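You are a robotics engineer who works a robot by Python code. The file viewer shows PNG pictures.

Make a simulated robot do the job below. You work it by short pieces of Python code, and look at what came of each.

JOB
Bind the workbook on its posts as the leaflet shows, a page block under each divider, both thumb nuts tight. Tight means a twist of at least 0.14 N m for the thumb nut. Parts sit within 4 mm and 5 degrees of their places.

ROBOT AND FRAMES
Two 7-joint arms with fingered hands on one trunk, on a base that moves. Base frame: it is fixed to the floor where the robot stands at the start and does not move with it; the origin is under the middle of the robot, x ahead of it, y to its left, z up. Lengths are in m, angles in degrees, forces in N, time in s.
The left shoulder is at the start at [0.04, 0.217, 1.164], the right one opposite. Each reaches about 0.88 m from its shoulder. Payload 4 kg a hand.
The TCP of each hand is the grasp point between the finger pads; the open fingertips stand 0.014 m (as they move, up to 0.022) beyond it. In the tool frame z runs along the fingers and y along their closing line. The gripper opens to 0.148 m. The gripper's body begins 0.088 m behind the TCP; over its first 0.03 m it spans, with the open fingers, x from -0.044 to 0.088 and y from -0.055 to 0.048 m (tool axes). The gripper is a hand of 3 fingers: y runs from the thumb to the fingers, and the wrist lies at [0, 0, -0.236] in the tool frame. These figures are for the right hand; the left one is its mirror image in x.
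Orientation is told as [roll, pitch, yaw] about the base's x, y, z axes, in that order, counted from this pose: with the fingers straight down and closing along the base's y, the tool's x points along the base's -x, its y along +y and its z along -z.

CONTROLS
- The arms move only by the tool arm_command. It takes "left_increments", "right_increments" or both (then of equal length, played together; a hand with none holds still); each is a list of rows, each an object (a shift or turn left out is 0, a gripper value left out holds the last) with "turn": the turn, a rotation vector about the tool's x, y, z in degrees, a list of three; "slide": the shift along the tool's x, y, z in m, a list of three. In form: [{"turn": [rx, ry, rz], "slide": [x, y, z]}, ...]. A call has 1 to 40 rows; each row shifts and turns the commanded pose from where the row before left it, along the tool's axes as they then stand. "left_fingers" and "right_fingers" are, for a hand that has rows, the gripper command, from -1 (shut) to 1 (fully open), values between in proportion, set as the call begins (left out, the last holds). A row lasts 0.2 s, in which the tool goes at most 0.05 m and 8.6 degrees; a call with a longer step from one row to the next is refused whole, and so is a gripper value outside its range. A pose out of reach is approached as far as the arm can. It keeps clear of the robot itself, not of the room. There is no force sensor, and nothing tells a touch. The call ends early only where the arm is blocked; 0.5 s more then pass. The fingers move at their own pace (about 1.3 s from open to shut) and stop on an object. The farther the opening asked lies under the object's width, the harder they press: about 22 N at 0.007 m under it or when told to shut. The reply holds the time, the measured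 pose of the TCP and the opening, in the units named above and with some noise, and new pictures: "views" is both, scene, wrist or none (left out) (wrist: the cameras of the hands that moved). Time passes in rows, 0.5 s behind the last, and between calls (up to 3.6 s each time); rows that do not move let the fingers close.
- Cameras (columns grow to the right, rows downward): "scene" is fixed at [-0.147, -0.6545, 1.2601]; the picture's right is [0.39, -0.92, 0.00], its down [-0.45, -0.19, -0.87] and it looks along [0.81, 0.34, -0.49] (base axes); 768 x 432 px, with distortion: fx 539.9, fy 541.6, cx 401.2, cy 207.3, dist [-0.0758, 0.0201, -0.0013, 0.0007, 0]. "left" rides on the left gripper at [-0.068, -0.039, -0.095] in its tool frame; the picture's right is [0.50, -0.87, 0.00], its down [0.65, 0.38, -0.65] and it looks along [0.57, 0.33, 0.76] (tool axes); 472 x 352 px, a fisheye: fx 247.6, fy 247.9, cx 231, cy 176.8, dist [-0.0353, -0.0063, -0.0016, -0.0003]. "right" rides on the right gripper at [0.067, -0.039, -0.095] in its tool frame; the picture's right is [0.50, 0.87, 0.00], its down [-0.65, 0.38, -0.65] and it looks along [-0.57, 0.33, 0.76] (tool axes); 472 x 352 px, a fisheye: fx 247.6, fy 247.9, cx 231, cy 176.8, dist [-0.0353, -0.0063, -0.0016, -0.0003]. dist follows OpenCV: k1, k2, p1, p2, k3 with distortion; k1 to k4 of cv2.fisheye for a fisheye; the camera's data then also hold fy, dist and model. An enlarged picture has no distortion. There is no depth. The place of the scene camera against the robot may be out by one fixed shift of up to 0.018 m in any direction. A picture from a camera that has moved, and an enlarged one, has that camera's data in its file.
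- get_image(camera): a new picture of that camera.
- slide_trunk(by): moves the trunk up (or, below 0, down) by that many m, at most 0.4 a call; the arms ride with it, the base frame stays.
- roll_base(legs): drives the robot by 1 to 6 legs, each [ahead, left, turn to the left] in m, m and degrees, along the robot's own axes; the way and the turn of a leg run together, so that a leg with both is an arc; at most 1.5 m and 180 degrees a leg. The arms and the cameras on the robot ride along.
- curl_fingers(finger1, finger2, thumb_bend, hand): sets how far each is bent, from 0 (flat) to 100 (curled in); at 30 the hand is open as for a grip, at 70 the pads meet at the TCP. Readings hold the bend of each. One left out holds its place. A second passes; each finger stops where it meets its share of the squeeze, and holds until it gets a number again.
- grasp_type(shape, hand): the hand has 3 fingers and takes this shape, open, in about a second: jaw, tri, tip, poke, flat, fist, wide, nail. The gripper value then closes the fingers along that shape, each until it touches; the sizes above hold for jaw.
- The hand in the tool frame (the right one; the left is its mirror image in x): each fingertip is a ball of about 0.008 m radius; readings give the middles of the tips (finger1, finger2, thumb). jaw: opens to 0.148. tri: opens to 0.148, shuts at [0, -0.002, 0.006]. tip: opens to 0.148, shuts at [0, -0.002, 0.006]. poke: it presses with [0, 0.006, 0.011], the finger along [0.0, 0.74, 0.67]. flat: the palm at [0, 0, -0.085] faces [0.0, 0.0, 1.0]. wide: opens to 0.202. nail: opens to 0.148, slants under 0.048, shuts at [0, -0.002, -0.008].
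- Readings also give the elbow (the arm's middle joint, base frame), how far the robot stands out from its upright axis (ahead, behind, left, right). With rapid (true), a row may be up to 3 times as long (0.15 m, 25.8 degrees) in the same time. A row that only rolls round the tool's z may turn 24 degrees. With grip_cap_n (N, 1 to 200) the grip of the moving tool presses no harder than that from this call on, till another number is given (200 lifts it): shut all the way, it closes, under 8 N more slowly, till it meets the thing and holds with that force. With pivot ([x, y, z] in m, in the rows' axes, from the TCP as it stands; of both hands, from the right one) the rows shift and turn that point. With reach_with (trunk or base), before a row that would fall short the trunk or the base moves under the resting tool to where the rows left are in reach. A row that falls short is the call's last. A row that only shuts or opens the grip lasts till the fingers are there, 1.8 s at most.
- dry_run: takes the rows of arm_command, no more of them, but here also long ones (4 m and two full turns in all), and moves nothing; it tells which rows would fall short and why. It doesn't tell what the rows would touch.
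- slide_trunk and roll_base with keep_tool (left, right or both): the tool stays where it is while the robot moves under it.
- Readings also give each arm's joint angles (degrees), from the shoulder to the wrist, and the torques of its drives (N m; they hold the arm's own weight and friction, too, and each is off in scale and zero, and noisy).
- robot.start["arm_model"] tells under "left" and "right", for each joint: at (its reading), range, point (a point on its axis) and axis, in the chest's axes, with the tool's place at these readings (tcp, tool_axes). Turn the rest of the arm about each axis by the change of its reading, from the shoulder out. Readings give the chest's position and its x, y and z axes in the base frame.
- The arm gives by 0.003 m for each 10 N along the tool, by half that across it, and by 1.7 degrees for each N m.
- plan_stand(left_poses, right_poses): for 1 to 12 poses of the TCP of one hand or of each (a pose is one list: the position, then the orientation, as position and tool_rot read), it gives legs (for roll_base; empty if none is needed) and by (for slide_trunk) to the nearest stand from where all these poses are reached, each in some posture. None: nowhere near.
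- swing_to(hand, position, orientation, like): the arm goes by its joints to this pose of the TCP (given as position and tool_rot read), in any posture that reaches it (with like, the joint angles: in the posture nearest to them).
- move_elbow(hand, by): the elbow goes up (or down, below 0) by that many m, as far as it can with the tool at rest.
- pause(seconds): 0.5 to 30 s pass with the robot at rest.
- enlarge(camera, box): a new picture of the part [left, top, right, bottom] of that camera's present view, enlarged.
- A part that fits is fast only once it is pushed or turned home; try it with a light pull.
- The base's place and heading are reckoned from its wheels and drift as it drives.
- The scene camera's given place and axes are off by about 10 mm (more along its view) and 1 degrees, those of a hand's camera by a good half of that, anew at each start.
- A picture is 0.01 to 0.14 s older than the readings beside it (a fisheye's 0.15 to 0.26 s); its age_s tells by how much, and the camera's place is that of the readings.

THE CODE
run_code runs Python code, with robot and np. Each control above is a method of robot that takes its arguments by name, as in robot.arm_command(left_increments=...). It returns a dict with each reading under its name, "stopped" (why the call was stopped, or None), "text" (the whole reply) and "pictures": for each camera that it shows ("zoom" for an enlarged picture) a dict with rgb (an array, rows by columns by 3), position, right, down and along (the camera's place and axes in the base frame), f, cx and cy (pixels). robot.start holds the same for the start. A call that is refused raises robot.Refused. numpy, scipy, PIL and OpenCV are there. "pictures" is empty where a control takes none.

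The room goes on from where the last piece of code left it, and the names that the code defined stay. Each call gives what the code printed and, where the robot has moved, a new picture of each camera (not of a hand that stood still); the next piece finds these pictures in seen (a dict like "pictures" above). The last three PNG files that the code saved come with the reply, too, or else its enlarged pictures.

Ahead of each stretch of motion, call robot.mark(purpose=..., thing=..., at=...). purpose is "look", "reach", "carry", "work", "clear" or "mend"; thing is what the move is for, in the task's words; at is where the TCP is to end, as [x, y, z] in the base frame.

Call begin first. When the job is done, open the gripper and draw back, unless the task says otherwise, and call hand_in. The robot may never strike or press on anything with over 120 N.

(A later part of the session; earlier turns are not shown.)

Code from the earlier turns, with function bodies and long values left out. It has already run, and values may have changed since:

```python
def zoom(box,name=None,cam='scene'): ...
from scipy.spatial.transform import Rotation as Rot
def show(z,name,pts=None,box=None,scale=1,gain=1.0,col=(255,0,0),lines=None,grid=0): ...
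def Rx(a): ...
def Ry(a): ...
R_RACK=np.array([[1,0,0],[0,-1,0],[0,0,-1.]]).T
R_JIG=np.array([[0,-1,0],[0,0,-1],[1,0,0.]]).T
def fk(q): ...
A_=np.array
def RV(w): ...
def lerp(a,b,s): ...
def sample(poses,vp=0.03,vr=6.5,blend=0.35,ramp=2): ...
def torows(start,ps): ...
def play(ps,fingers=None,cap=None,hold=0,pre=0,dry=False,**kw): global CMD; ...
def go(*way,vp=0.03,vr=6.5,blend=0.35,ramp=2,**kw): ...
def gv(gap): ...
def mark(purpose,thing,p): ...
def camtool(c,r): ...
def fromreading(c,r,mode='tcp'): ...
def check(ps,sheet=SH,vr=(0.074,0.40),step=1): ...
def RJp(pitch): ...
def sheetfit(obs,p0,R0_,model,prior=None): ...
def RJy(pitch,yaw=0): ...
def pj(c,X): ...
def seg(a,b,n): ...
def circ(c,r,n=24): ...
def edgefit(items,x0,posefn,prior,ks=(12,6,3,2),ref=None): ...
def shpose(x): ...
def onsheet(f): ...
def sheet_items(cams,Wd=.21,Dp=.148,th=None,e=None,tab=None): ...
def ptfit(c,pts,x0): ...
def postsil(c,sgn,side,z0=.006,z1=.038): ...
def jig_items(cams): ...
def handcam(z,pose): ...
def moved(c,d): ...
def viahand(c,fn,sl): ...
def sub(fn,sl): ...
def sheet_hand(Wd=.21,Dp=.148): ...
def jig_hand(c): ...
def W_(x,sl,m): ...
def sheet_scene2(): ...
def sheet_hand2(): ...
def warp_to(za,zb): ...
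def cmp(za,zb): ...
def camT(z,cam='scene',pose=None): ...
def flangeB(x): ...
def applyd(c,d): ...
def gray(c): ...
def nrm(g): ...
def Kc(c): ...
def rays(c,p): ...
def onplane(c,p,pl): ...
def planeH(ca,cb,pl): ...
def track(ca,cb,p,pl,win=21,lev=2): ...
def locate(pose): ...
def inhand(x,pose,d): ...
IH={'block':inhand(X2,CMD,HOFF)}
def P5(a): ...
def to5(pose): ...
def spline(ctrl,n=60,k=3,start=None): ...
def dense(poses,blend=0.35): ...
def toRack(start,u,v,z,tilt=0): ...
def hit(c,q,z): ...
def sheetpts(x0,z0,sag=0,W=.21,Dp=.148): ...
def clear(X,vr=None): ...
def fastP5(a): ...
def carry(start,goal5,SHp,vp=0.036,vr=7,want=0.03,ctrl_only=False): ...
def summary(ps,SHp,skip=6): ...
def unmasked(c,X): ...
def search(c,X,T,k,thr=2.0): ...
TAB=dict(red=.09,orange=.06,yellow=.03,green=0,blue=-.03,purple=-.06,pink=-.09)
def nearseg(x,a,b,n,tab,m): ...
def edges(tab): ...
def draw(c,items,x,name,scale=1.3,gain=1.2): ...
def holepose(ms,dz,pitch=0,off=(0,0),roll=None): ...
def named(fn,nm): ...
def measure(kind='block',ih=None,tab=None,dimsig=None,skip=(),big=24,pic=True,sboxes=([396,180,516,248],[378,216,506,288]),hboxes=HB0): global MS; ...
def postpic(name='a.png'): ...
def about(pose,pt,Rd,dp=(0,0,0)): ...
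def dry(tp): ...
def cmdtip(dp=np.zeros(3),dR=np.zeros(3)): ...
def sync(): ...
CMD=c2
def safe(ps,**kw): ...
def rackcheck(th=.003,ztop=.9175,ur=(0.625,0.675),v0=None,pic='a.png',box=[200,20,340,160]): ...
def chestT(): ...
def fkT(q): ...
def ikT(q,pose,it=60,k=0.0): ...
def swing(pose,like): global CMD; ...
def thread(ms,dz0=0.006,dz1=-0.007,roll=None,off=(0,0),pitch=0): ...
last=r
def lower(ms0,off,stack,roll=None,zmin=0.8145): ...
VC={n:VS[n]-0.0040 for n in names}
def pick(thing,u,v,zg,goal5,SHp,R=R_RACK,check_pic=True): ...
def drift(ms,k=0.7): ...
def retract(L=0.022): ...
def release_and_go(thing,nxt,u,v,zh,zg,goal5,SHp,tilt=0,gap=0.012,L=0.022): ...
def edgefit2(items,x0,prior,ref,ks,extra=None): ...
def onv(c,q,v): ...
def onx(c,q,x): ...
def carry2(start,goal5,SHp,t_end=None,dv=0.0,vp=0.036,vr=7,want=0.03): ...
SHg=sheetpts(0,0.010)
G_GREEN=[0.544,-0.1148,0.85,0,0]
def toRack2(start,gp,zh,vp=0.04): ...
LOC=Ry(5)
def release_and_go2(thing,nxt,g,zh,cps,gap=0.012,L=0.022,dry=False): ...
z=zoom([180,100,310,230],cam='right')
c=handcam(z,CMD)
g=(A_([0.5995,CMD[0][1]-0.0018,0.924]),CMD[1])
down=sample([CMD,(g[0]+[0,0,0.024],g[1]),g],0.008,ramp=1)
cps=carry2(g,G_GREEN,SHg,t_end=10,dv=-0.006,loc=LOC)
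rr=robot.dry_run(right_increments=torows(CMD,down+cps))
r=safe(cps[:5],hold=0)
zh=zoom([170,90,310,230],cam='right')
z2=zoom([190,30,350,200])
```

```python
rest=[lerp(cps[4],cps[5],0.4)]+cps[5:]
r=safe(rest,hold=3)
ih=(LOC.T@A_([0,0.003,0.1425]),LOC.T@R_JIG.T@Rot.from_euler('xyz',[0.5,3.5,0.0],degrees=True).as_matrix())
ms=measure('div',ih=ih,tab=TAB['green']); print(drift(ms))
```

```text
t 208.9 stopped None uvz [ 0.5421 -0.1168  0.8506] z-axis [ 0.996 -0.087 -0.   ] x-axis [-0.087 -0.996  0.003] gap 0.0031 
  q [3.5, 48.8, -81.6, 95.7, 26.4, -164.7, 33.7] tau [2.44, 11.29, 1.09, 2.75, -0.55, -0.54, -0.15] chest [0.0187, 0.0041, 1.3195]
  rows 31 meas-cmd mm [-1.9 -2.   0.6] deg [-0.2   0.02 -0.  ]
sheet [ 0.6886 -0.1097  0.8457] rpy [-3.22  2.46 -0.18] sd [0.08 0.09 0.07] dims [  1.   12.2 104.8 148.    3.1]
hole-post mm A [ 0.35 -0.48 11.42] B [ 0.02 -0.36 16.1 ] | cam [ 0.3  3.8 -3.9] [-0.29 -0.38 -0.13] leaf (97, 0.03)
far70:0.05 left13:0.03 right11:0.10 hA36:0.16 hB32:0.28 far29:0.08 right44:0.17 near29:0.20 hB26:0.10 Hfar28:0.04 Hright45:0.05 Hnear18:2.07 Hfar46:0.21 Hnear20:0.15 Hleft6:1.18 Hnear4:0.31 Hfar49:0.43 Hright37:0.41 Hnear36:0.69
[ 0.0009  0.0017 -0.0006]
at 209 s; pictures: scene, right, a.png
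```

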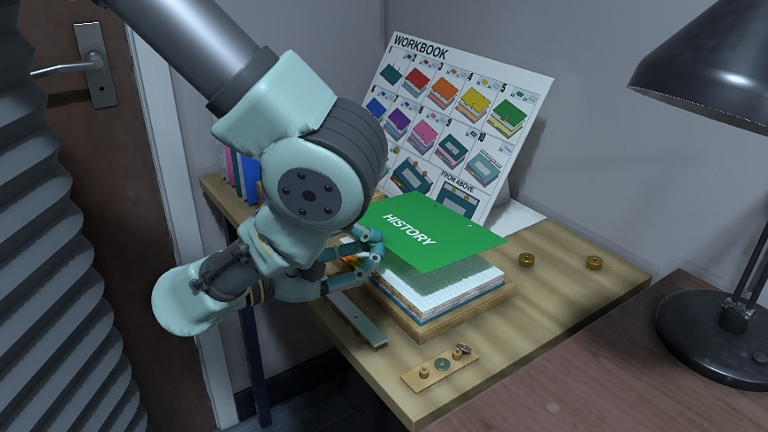

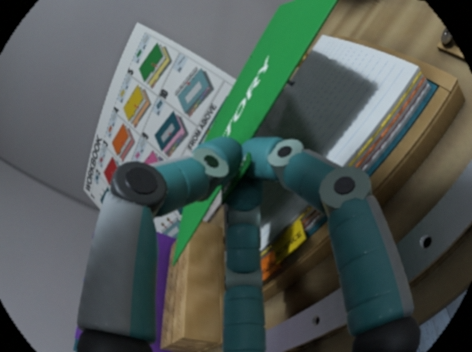

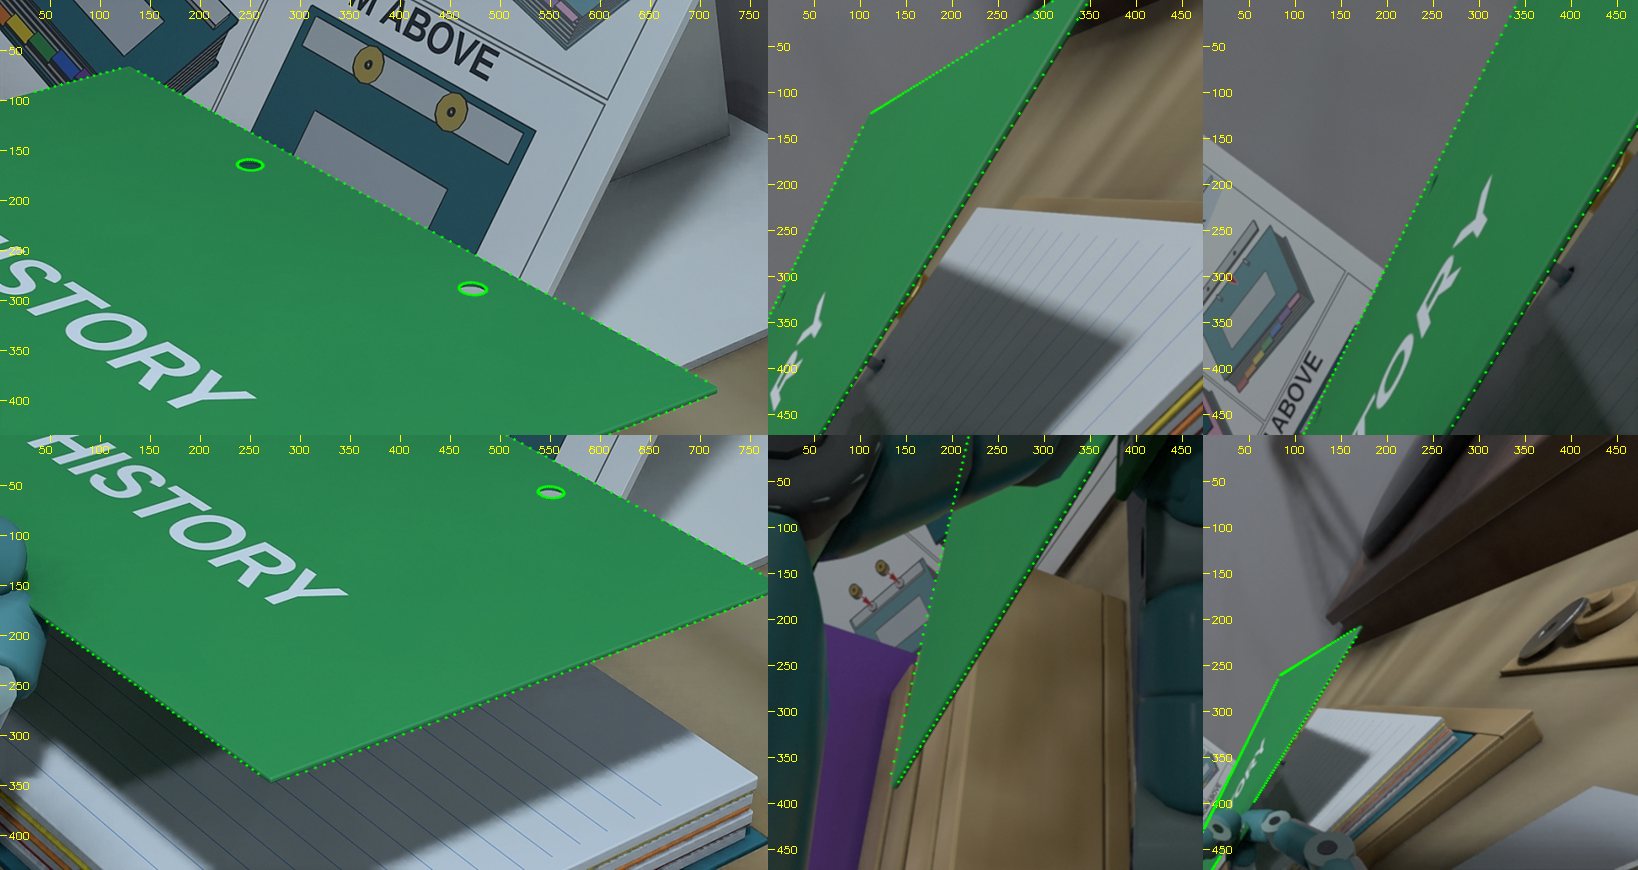

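```python
ms0=ms; off=-drift(ms0,0.6)[:2]
hp=holepose(ms0,0.004,off=off,roll=-1.2)
r=safe(sample([CMD,hp],0.004,1.0,0.25,1),hold=3)
ms=measure('div',ih=ms0['ih'],tab=TAB['green'],big=10); print(drift(ms))
```

```text
t 210.4 stopped None uvz [ 0.5437 -0.1172  0.8399] z-axis [ 0.996 -0.087 -0.007] x-axis [-0.087 -0.996 -0.03 ] gap 0.0031 
  q [2.2, 47.7, -79.4, 93.1, 18.3, -156.4, 28.6] tau [1.19, 11.88, 1.15, 2.59, -0.5, -0.65, -0.12] chest [0.0184, 0.0042, 1.3205]
  rows 7 meas-cmd mm [ 0.7 -0.6 -0.3] deg [-0.29  0.26 -0.23]
sheet [ 0.6908 -0.1098  0.8353] rpy [-1.28  2.54 -0.05] sd [0.08 0.09 0.07] dims [  1.   12.2 104.8 148.    3.1]
hole-post mm A [ 2.55 -0.55  2.39] B [ 2.29 -0.53  4.36] | cam [ 3.   6.  -3.6] [-0.35 -0.18 -0.41] leaf (97, 0.03)
far69:0.05 left14:0.12 hA37:0.18 hB27:0.18 far37:0.04 right20:0.19 near27:0.06 hB28:0.21 Hfar30:0.05 Hright45:0.05 Hnear23:1.37 Hfar48:0.19 Hnear23:0.83 Hleft21:0.08 Hnear32:1.48 Hfar55:0.40 Hright41:0.44 Hnear42:0.60
[-0.0011  0.001  -0.0002]
at 210 s; pictures: scene, right, a.png
```

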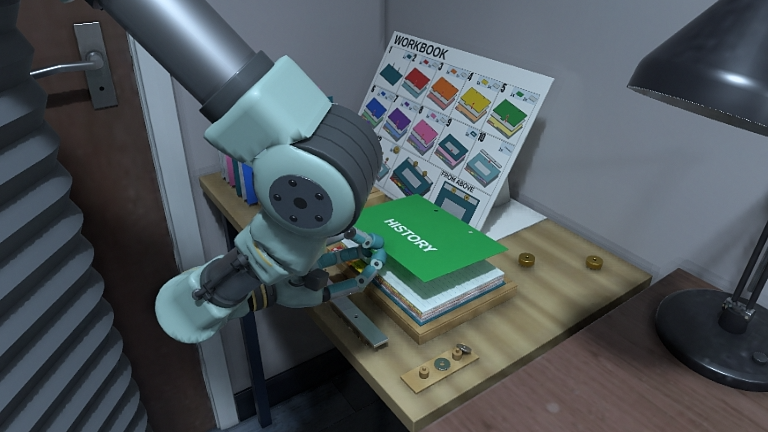

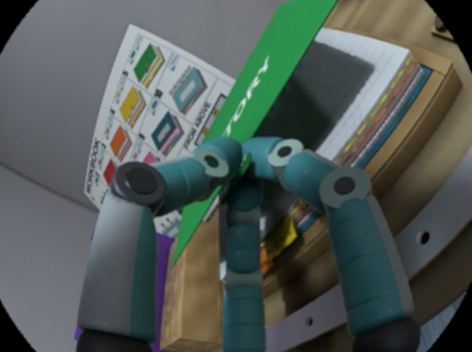

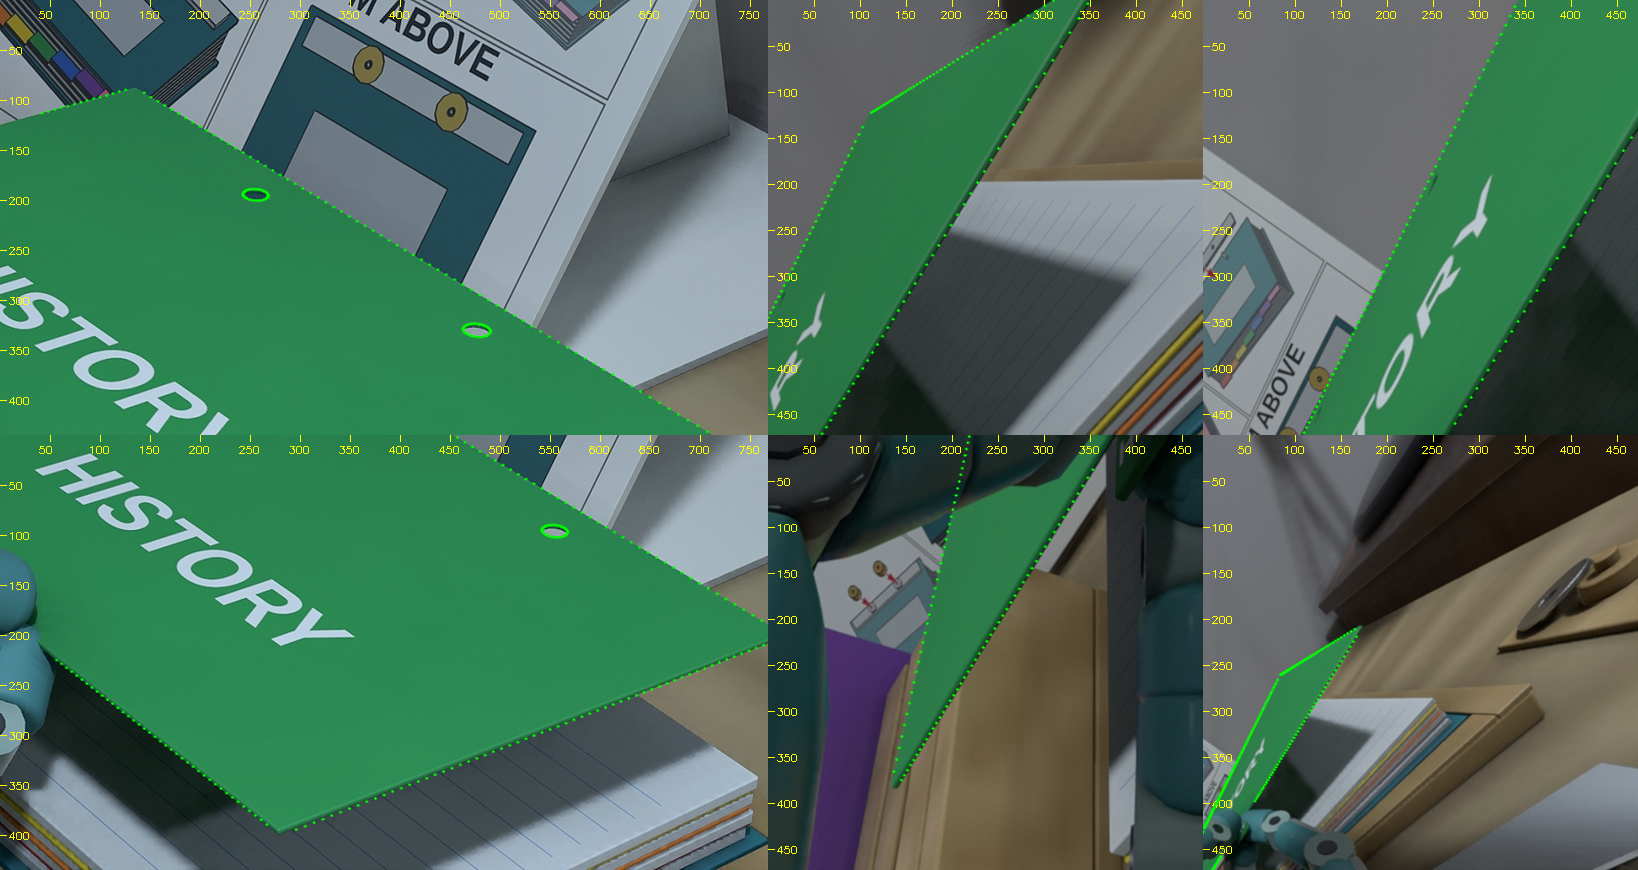

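```python
ms0=ms; off=A_([0.0005,-0.0003])
r=thread(ms0,dz0=0.0025,dz1=-0.007,off=off)
```

```text
t 211.8 stopped None uvz [ 0.5402 -0.1172  0.8307] z-axis [ 0.997 -0.08  -0.002] x-axis [-0.08  -0.996 -0.037] gap 0.0031 
  q [-0.4, 46.2, -76.1, 90.4, 10.4, -150.1, 23.4] tau [1.85, 9.73, 1.12, 1.86, -0.64, -0.52, -0.05] chest [0.0185, 0.0041, 1.3204]
  rows 6 meas-cmd mm [-0.9 -0.5  0.9] deg [ 0.08 -0.07 -0.02]
at 212 s; pictures: scene, right, a.png
```

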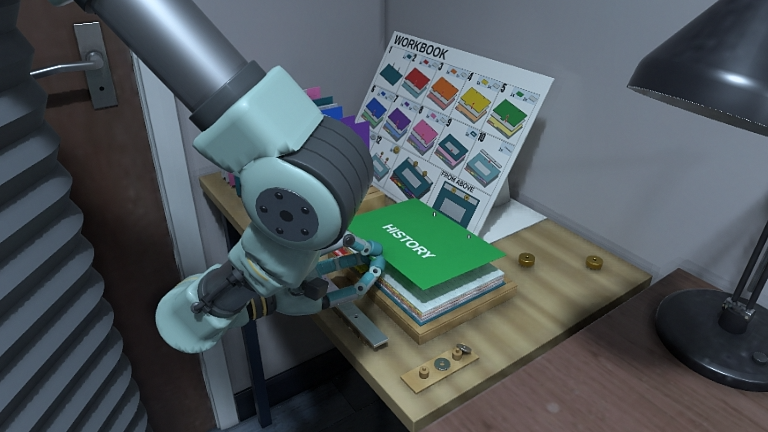

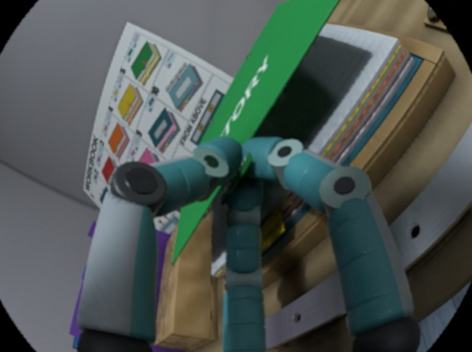

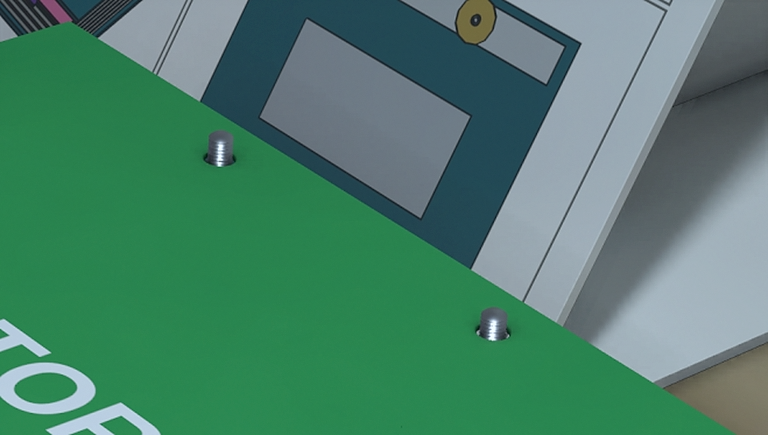

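```python
r=lower(ms0,off,0.015)
RACKV=[0.135,0.375]
SHm=sheetpts(0,-0.005); G_MID=[0.5555,-0.1145,0.85,0,0]
LOC=Ry(6)
g=(A_([0.5995,VC['W13']-0.001,0.9125]),Rx(2)@R_RACK@LOC)
cps=carry2(g,G_MID,SHm,t_end=2,dv=0,loc=LOC)
release_and_go2('green divider','page block',g,0.943,cps,gap=0.014,L=0.028)
v=rackcheck()
```

```text
lower to [ 0.5425 -0.1167  0.8245] pitch 7.25
t 213.2 stopped None uvz [ 0.5426 -0.1166  0.8236] z-axis [ 0.989 -0.078 -0.129] x-axis [-0.082 -0.996 -0.024] gap 0.0031 
  q [2.0, 49.5, -79.3, 96.5, 13.0, -144.9, 19.2] tau [2.74, 11.36, 1.51, 2.76, -0.5, -0.57, -0.17] chest [0.0184, 0.0042, 1.3204]
  rows 6 meas-cmd mm [ 0.1  0.1 -0.9] deg [-0.02  0.    0.1 ]
n 21 sheet min [0. 0. 0. 0. 0.] hand min [0.022 0.195 0.138 0.007 0.041] wr-sh 0.343
t 215.2 stopped None uvz [ 0.5132 -0.1173  0.8257] z-axis [ 0.989 -0.078 -0.129] x-axis [-0.082 -0.996 -0.024] gap 0.0119 
  q [-2.4, 47.5, -76.2, 98.4, 12.3, -149.5, 20.0] tau [0.38, 9.45, 1.97, 2.18, -0.61, -0.64, -0.1] chest [0.0179, 0.0043, 1.3204]
  rows 4 meas-cmd mm [-1.2 -0.7 -0.8] deg [-0.02  0.    0.1 ]
t 221.7 stopped None uvz [0.599  0.3642 0.9404] z-axis [ 0.105  0.032 -0.994] x-axis [ 0.994 -0.007  0.105] gap 0.0145 
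  q [65.2, 17.6, -59.7, 52.9, 87.0, -107.7, -158.6] tau [19.43, 1.63, 4.72, 2.38, -0.05, 0.18, -0.04] chest [0.0195, 0.0061, 1.3192]
  rows 25 meas-cmd mm [-0.5  0.4 -2.6] deg [-0.11 -0.   -0.2 ]
[[0.0123, 0.0072, 0.0061], [-0.0134, 0.0067, 0.0053], [-0.0001, -0.015, 0.0055]]
sheet mid v 0.3661, from TCP 0.0023
at 222 s; pictures: scene, right, b.png, a.png
```

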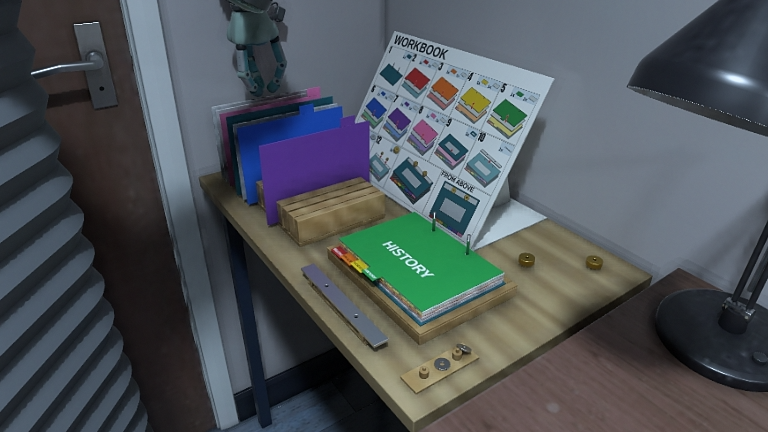

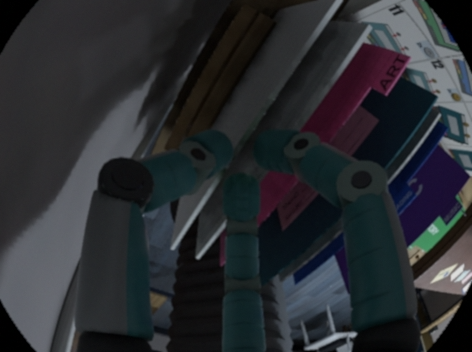

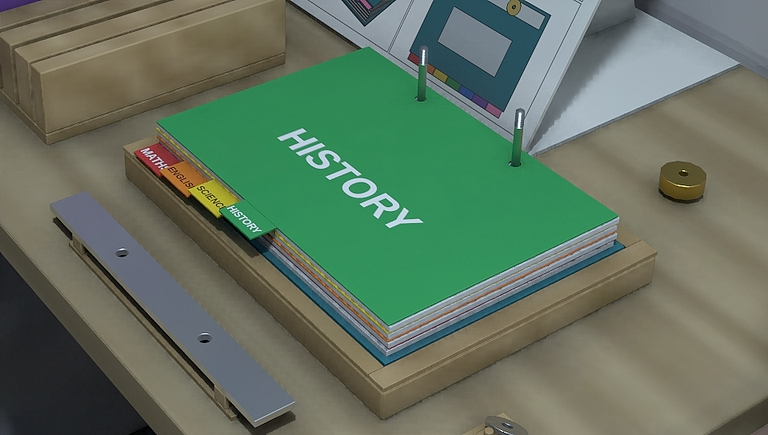

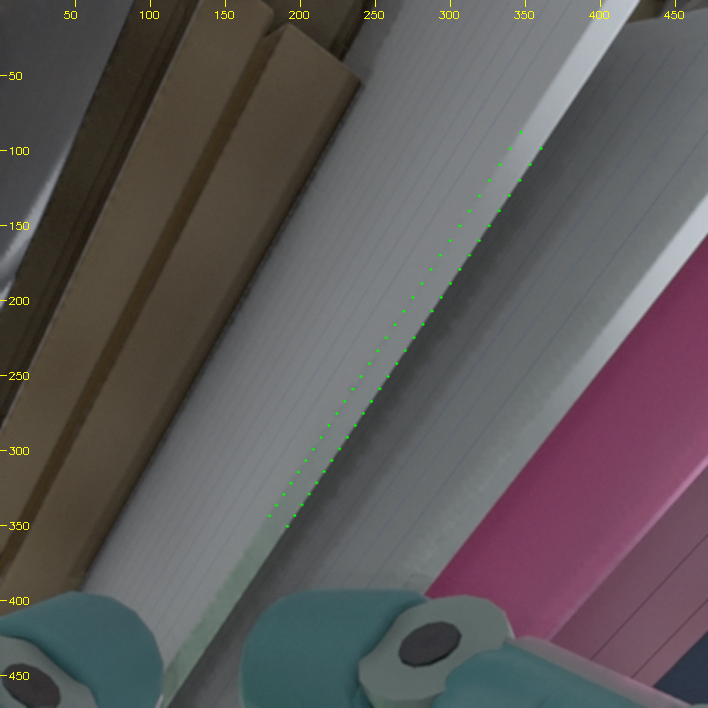

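```python
def pick2(g,goal5,SHp,t_end,dv,loc,box=None):
    down=sample([CMD,(g[0]+[0,0,(CMD[0][2]-g[0][2])*0.72],g[1]),g],0.008,ramp=1)
    cps=carry2(g,goal5,SHp,t_end=t_end,dv=dv,loc=loc); summary(cps,SHp@loc,skip=9)
    rr=robot.dry_run(right_increments=torows(CMD,down+cps[:34])); print(len(down+cps),rr['text'][:200])
    assert 'every row is in reach' in rr['text']
    r=play(down); r=play([CMD],fingers=-1,hold=2); print(r['right_fingertips'])
    zh=zoom([170,90,310,230],cam='right'); show(zh,'c.png',gain=1.8,grid=50,scale=1.2)
    z2=zoom(box or [215,55,345,150]); show(z2,'b.png',gain=1.4,scale=1.2)
    return cps
g=(A_([0.5995,0.362,0.912]),CMD[1])
cps=pick2(g,G_MID,SHm,2,0.0005,LOC)
```

```text
n 32 sheet min [0.026 0.053 0.018 0.072 0.092] hand min [-0.013  0.168  0.123  0.014  0.016] wr-sh 0.295
37 every row is in reach
right fingertips at the last pose, as now bent (base frame): [[0.411, -0.402, 0.843], [0.427, -0.381, 0.843], [0.419, -0.391, 0.865]]
t 223.3 stopped None uvz [0.6011 0.3643 0.9119] z-axis [ 0.103  0.036 -0.994] x-axis [ 0.995 -0.005  0.103] gap 0.014 
  q [63.5, 16.3, -59.8, 48.5, 83.5, -102.3, -163.2] tau [18.15, 2.87, 3.49, 1.82, -0.32, -0.36, -0.08] chest [0.0215, 0.0065, 1.319]
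  rows 5 meas-cmd mm [ 1.6  2.3 -0.1] deg [ 0.09  0.1  -0.08]
t 224.5 stopped None uvz [0.6015 0.3617 0.9121] z-axis [ 0.103  0.031 -0.994] x-axis [ 0.995 -0.005  0.103] gap 0.0047 
  q [63.4, 16.4, -59.8, 48.6, 83.3, -102.2, -163.3] tau [20.62, 1.56, 4.15, 1.93, -0.2, -0.13, -0.04] chest [0.0217, 0.0061, 1.319]
  rows 3 meas-cmd mm [ 2.  -0.3  0.1] deg [-0.21  0.1  -0.11]
[[0.0044, 0.0034, 0.0041], [-0.0063, 0.0034, 0.0046], [0.0006, -0.011, 0.005]]
at 225 s; pictures: scene, right, c.png, b.png
```

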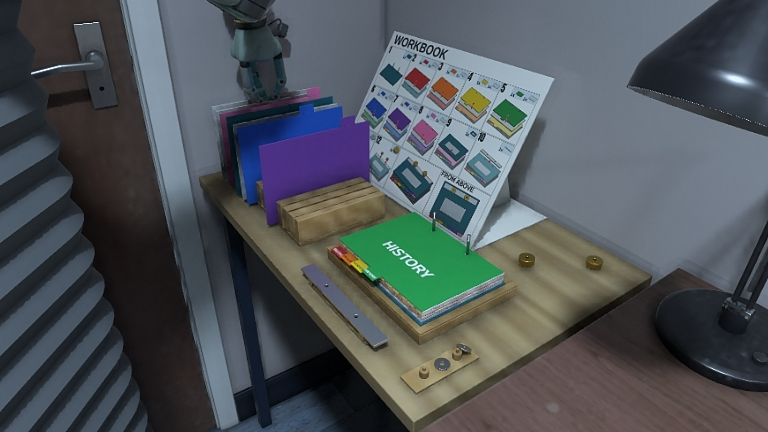

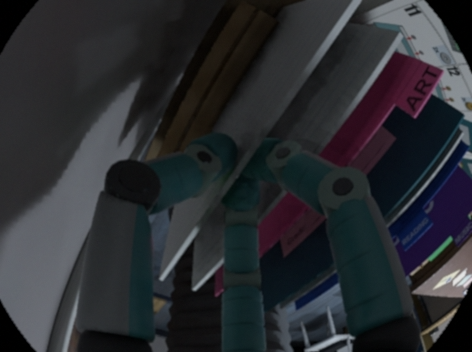

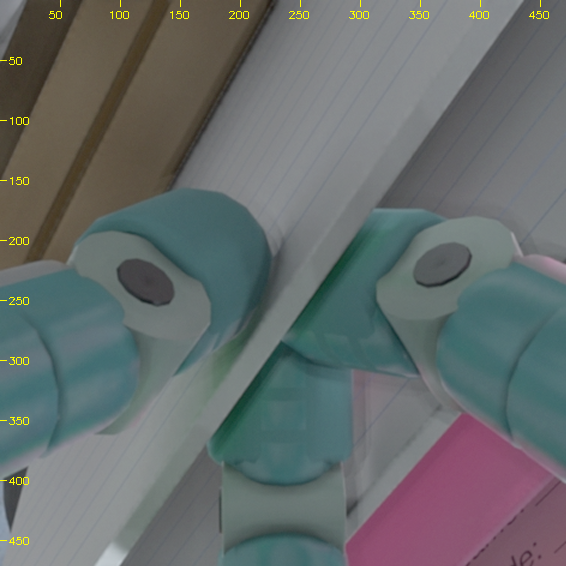

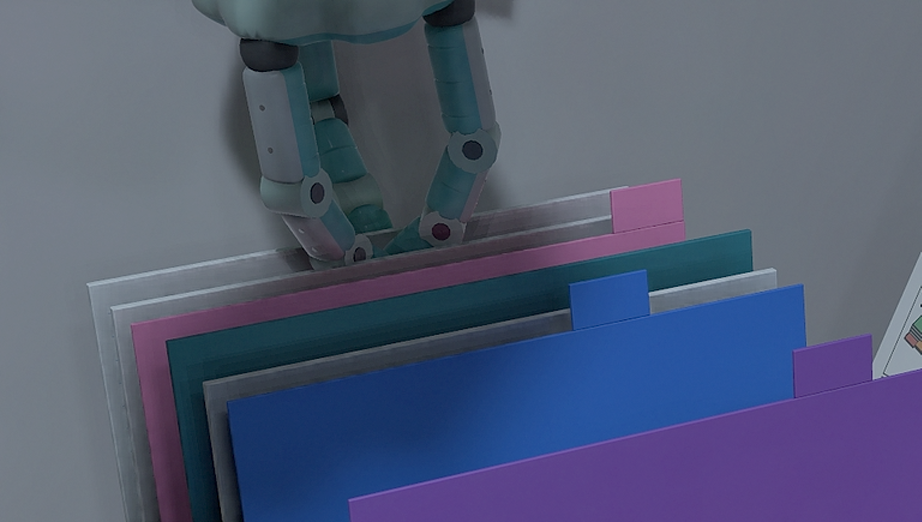

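```python
mark('carry','page block',G_MID[:3])
r=safe(cps,hold=3)
ih=(LOC.T@A_([-0.001,0.0045,0.131]),LOC.T@IH['block'][1])
ms=measure('block',ih=ih); print(drift(ms))
```

```text
t 232.3 stopped None uvz [ 0.5572 -0.1151  0.8486] z-axis [ 0.994 -0.106 -0.005] x-axis [-0.106 -0.994  0.003] gap 0.0042 
  q [2.5, 49.0, -77.4, 94.7, 17.3, -154.5, 23.3] tau [2.66, 10.49, 1.73, 2.11, -0.75, -0.68, -0.09] chest [0.0191, 0.0038, 1.3206]
  rows 35 meas-cmd mm [ 1.7 -0.6 -1.4] deg [-0.17  0.32 -0.1 ]
sheet [ 0.6962 -0.1147  0.8446] rpy [ 1.77  3.97 -2.35] sd [0.08 0.08 0.06] dims [  2.93  12.31 104.73 148.32   3.16]
hole-post mm A [ 9.62 -5.4  12.83] B [ 5.9  -5.29 10.56] | cam [ 3.   4.6 -3.4] [-0.25  0.08 -0.25] leaf (92, 0.03)
far70:0.05 left14:0.10 hA39:0.17 hB37:0.14 far28:0.10 right55:0.09 near37:0.24 hB30:0.18 Hfar34:0.08 Hright43:0.13 Hnear36:1.00 Hfar47:0.21 Hleft9:0.07 Hnear37:0.31 Hfar57:0.06 Hright49:0.12 Hnear33:0.36
[-0.0008  0.0014  0.0004]
at 232 s; pictures: scene, right, a.png
```

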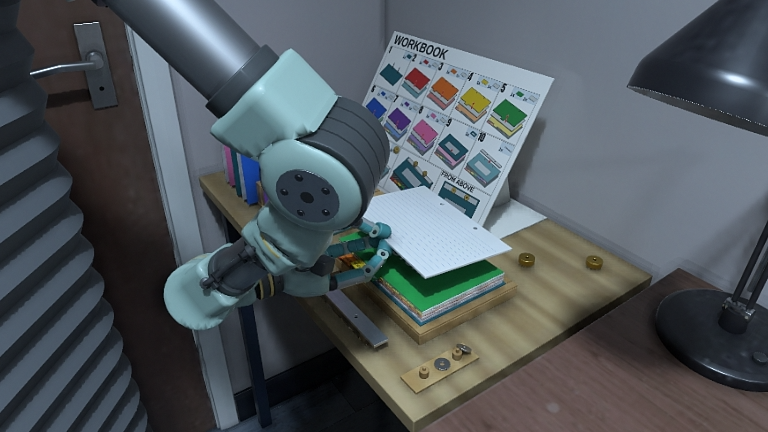

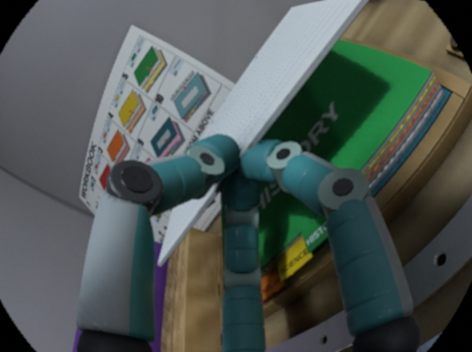

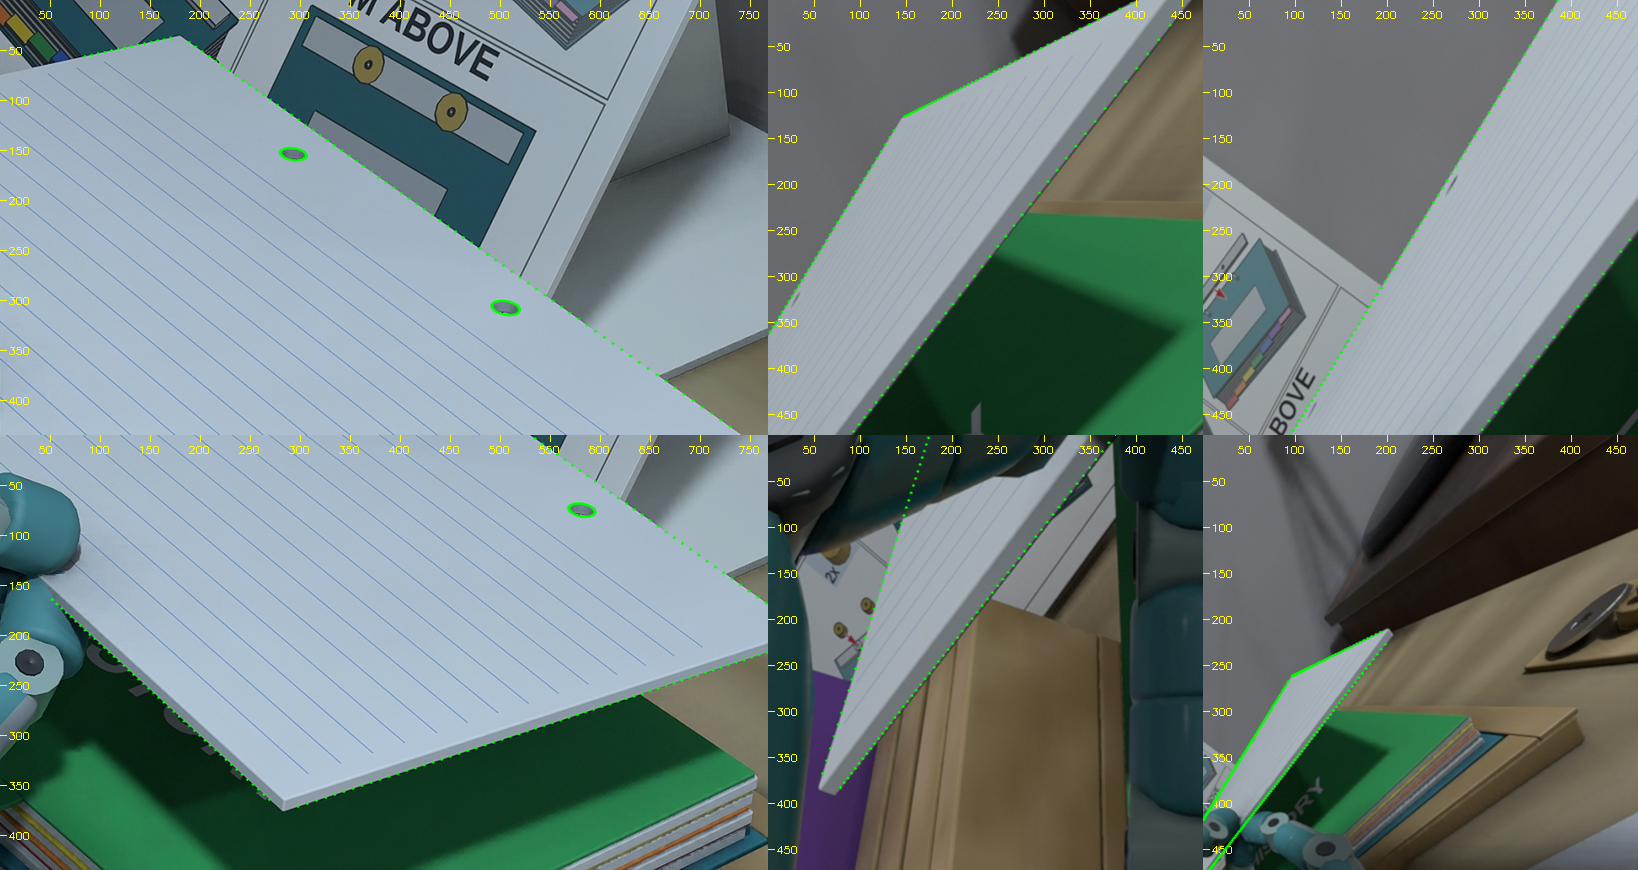

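```python
ms0=ms; off=-drift(ms0,0.6)[:2]
hp=holepose(ms0,0.0055,off=off,roll=1.0)
r=safe(sample([CMD,hp],0.004,1.0,0.25,1),hold=3); print(r['right_fingertips'])
ms=measure('block',ih=ms0['ih'],big=10); print(drift(ms), ms['ih'][0]-ms0['ih'][0])
```

```text
t 233.7 stopped None uvz [ 0.5483 -0.1161  0.8438] z-axis [ 0.998 -0.063  0.003] x-axis [-0.063 -0.998  0.014] gap 0.0042 
  q [0.2, 48.3, -76.3, 93.0, 9.8, -149.8, 19.3] tau [1.65, 10.76, 2.06, 2.02, -0.58, -0.82, -0.08] chest [0.019, 0.0039, 1.3211]
  rows 7 meas-cmd mm [-0.   0.6 -0. ] deg [-0.05 -0.15 -0.26]
[[0.0044, 0.0034, 0.0041], [-0.0063, 0.0034, 0.0046], [0.0006, -0.011, 0.005]]
sheet [ 0.6893 -0.1091  0.8388] rpy [1.19 3.6  0.25] sd [0.07 0.08 0.06] dims [  2.93  12.31 104.73 148.32   3.16]
hole-post mm A [0.87 0.14 6.65] B [0.84 0.16 5.18] | cam [ 2.9  6.4 -4.5] [-0.12 -0.27 -0.41] leaf (97, 0.03)
far67:0.03 left13:0.10 hA38:0.07 hB35:0.12 far35:0.07 right55:0.12 near42:0.36 hB32:0.13 Hfar34:0.04 Hright47:0.02 Hnear35:0.39 Hfar63:0.04 Hnear18:0.07 Hleft8:0.17 Hnear36:0.46 Hfar62:0.10 Hright50:0.05 Hnear53:0.59
[-0.001   0.0006  0.    ] [ 0.     -0.0007  0.0003]
at 234 s; pictures: scene, right, a.png
```

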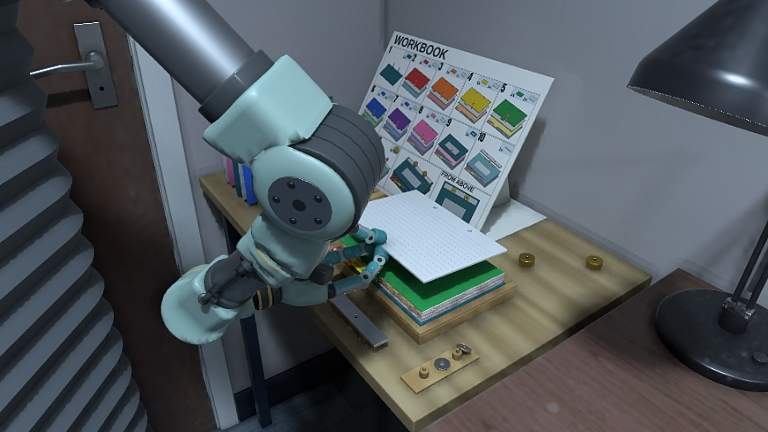

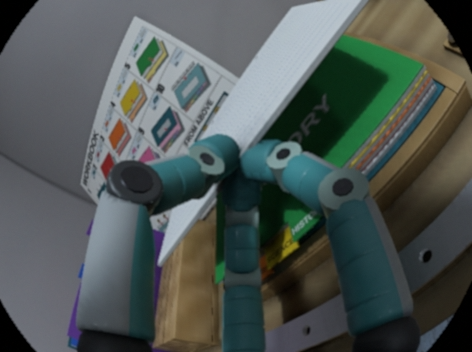

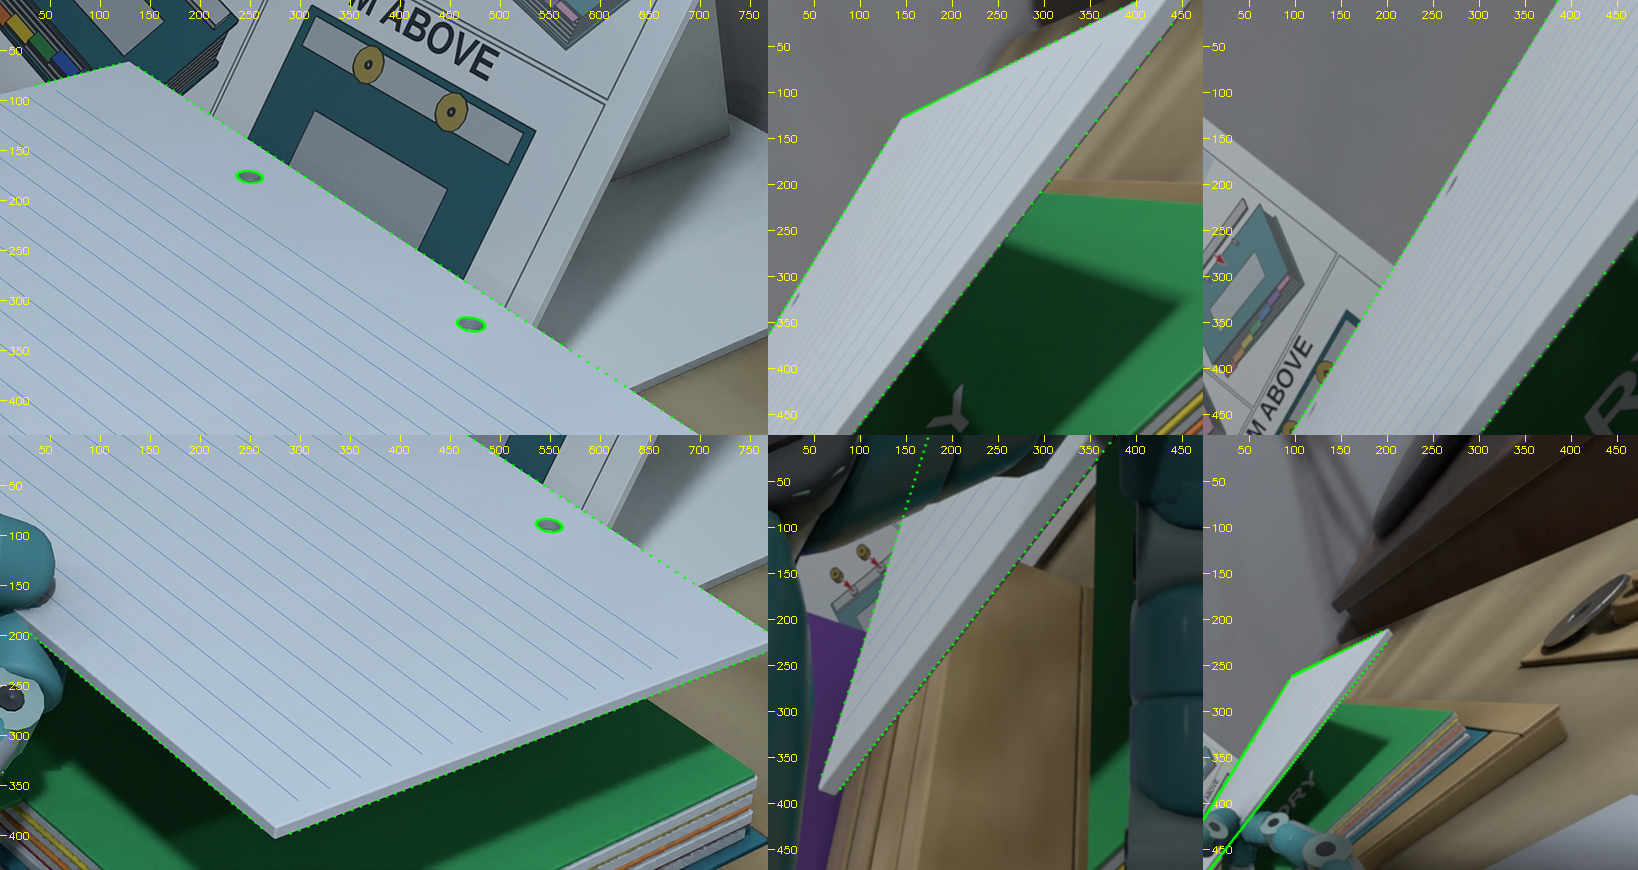

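```python
ms0=ms; off=A_([0.0004,-0.0002])
r=thread(ms0,dz0=0.003,dz1=-0.007,off=off)
```

```text
t 235.3 stopped None uvz [ 0.5474 -0.1169  0.8308] z-axis [ 0.998 -0.063  0.003] x-axis [-0.063 -0.998  0.012] gap 0.0042 
  q [0.6, 46.9, -77.2, 89.8, 9.1, -148.1, 19.9] tau [1.81, 10.85, 1.4, 1.24, -0.75, -0.79, -0.11] chest [0.019, 0.0039, 1.3211]
  rows 7 meas-cmd mm [-0.4  0.3 -0.1] deg [ 0.05 -0.16 -0.28]
at 235 s; pictures: scene, right, a.png
```

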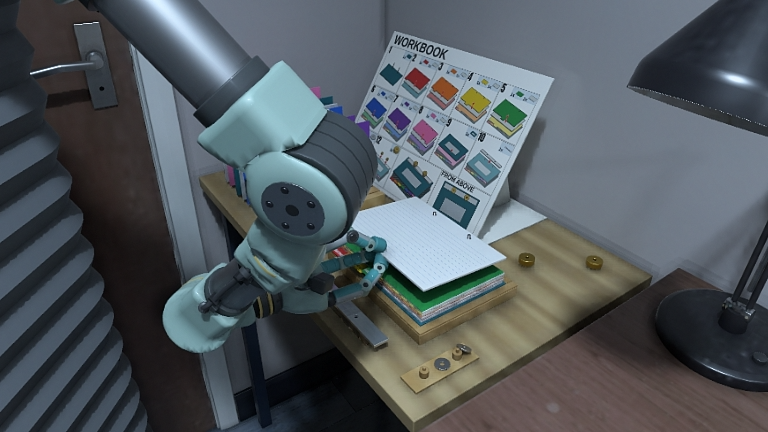

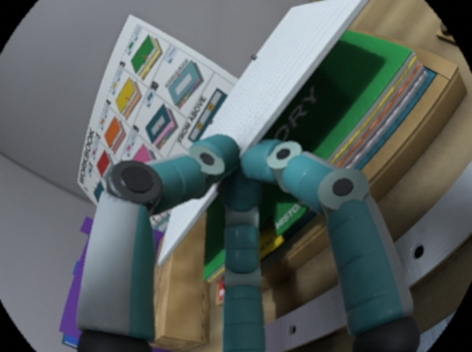

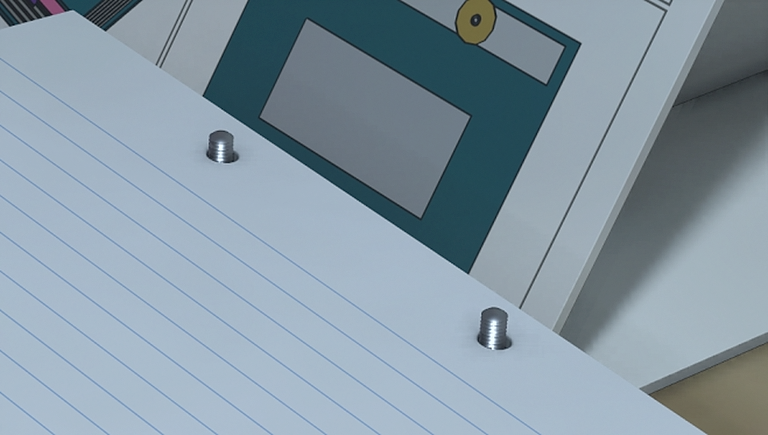

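```python
r=lower(ms0,off,0.016)
RACKV=[0.135,0.352]
SHb=sheetpts(-0.0275,0.009); G_BLUE=[0.543,-0.1148-0.0275,0.85,0,0]
LOC=np.eye(3)
g=(A_([0.627,VC['blue']-0.001,0.9245]),Rx(4)@R_RACK@LOC)
cps=carry2(g,G_BLUE,SHb,t_end=1,dv=0,loc=LOC)
release_and_go2('page block','blue divider',g,0.955,cps,gap=0.014,L=0.022)
v=rackcheck(th=0.001,ur=(0.655,0.695))
```

```text
lower to [ 0.5492 -0.1171  0.8258] pitch 7.25
t 236.9 stopped None uvz [ 0.5494 -0.1166  0.8259] z-axis [ 0.99  -0.062 -0.124] x-axis [-0.059 -0.998  0.026] gap 0.0042 
  q [2.8, 50.3, -80.3, 96.1, 11.5, -143.0, 15.6] tau [2.32, 11.01, 2.13, 2.77, -0.54, -0.84, -0.17] chest [0.0191, 0.0038, 1.3211]
  rows 6 meas-cmd mm [0.2 0.5 0.1] deg [-0.33 -0.08 -0.21]
n 18 sheet min [0. 0. 0. 0. 0.] hand min [0.036 0.173 0.137 0.008 0.175] wr-sh 0.345
t 238.9 stopped None uvz [ 0.5277 -0.1175  0.829 ] z-axis [ 0.99  -0.062 -0.125] x-axis [-0.059 -0.998  0.023] gap 0.0129 
  q [-0.8, 49.2, -77.6, 98.3, 11.3, -146.9, 16.3] tau [1.1, 9.89, 1.57, 1.78, -0.43, -0.64, -0.13] chest [0.0187, 0.004, 1.3211]
  rows 4 meas-cmd mm [ 0.5 -0.4  1.2] deg [-0.13  0.01 -0.21]
t 243.7 stopped None uvz [0.6271 0.2285 0.9528] z-axis [ 0.     0.065 -0.998] x-axis [ 1.    -0.003  0.   ] gap 0.0135 
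  q [55.4, 39.2, -50.8, 77.5, 100.2, -115.7, -155.8] tau [17.62, 4.69, 5.56, 2.45, -0.14, 0.24, -0.03] chest [0.02, 0.0057, 1.3193]
  rows 22 meas-cmd mm [ 0.1 -0.3 -2.2] deg [-0.3  0.  -0.2]
[[0.0133, 0.0071, 0.0055], [-0.0128, 0.0067, 0.006], [-0.0002, -0.0154, 0.0063]]
sheet mid v 0.2347, from TCP 0.0059
at 244 s; pictures: scene, right, b.png, a.png
```

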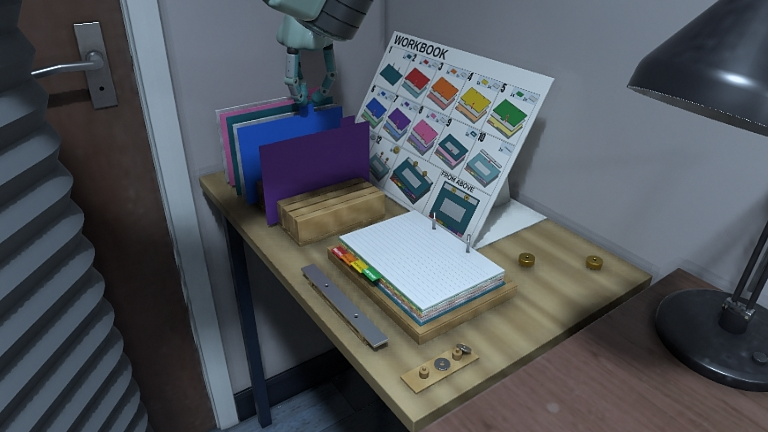

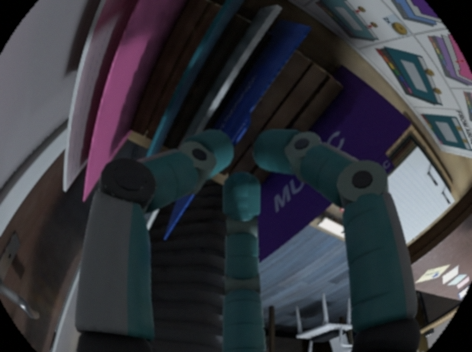

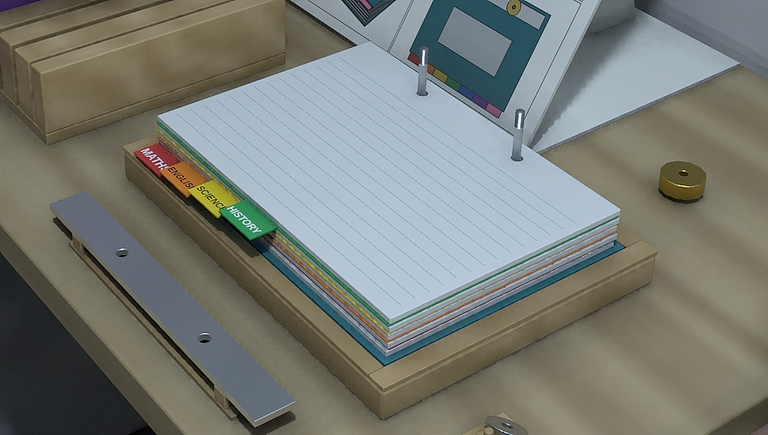

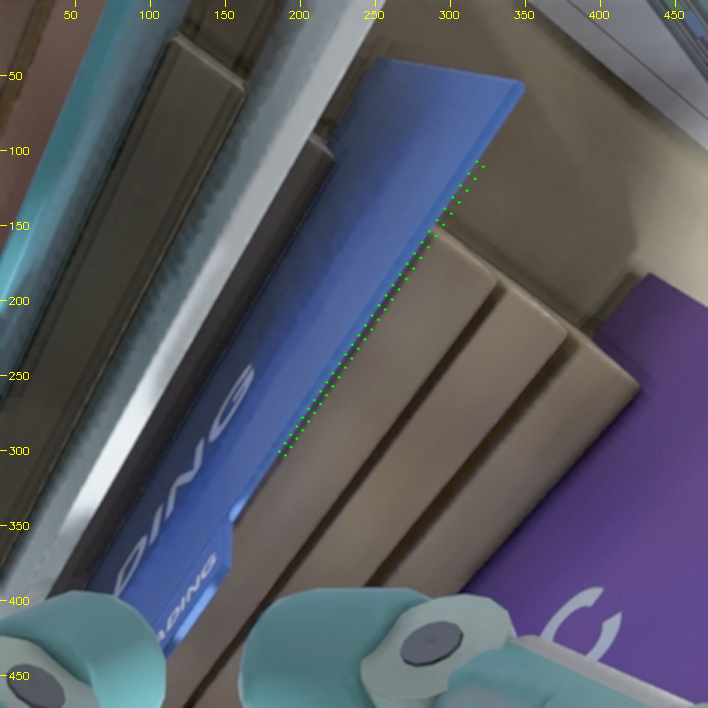

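```python
g=(A_([0.627,0.2296,0.9245]),CMD[1])
cps=pick2(g,G_BLUE,SHb,1,-0.0005,LOC,box=[235,65,365,160])
```

```text
n 29 sheet min [0.027 0.07  0.018 0.072 0.218] hand min [-0.02   0.14   0.13   0.014  0.149] wr-sh 0.295
34 every row is in reach
right fingertips at the last pose, as now bent (base frame): [[0.387, -0.419, 0.843], [0.401, -0.397, 0.843], [0.394, -0.408, 0.865]]
t 245.2 stopped None uvz [0.6282 0.2296 0.9241] z-axis [ 0.     0.065 -0.998] x-axis [ 1.    -0.003  0.   ] gap 0.0135 
  q [52.7, 37.8, -50.1, 74.5, 95.5, -111.3, -160.0] tau [16.56, 6.44, 5.58, 2.54, -0.16, 0.25, -0.05] chest [0.0203, 0.0061, 1.3193]
  rows 5 meas-cmd mm [ 1.2 -0.  -0.4] deg [-0.3  0.  -0.2]
t 246.5 stopped None uvz [0.6277 0.2288 0.9228] z-axis [ 0.     0.065 -0.998] x-axis [ 1.    -0.003  0.   ] gap 0.0009 
  q [52.7, 37.7, -50.1, 74.4, 95.4, -111.3, -160.1] tau [17.68, 5.06, 4.65, 2.54, 0.23, 0.24, 0.07] chest [0.0203, 0.006, 1.3193]
  rows 3 meas-cmd mm [ 0.7 -0.8 -1.7] deg [-0.3  0.  -0.2]
[[0.0057, 0.0038, 0.0055], [-0.0036, 0.0045, 0.0061], [-0.0003, -0.0071, 0.0047]]
at 247 s; pictures: scene, right, c.png, b.png
```

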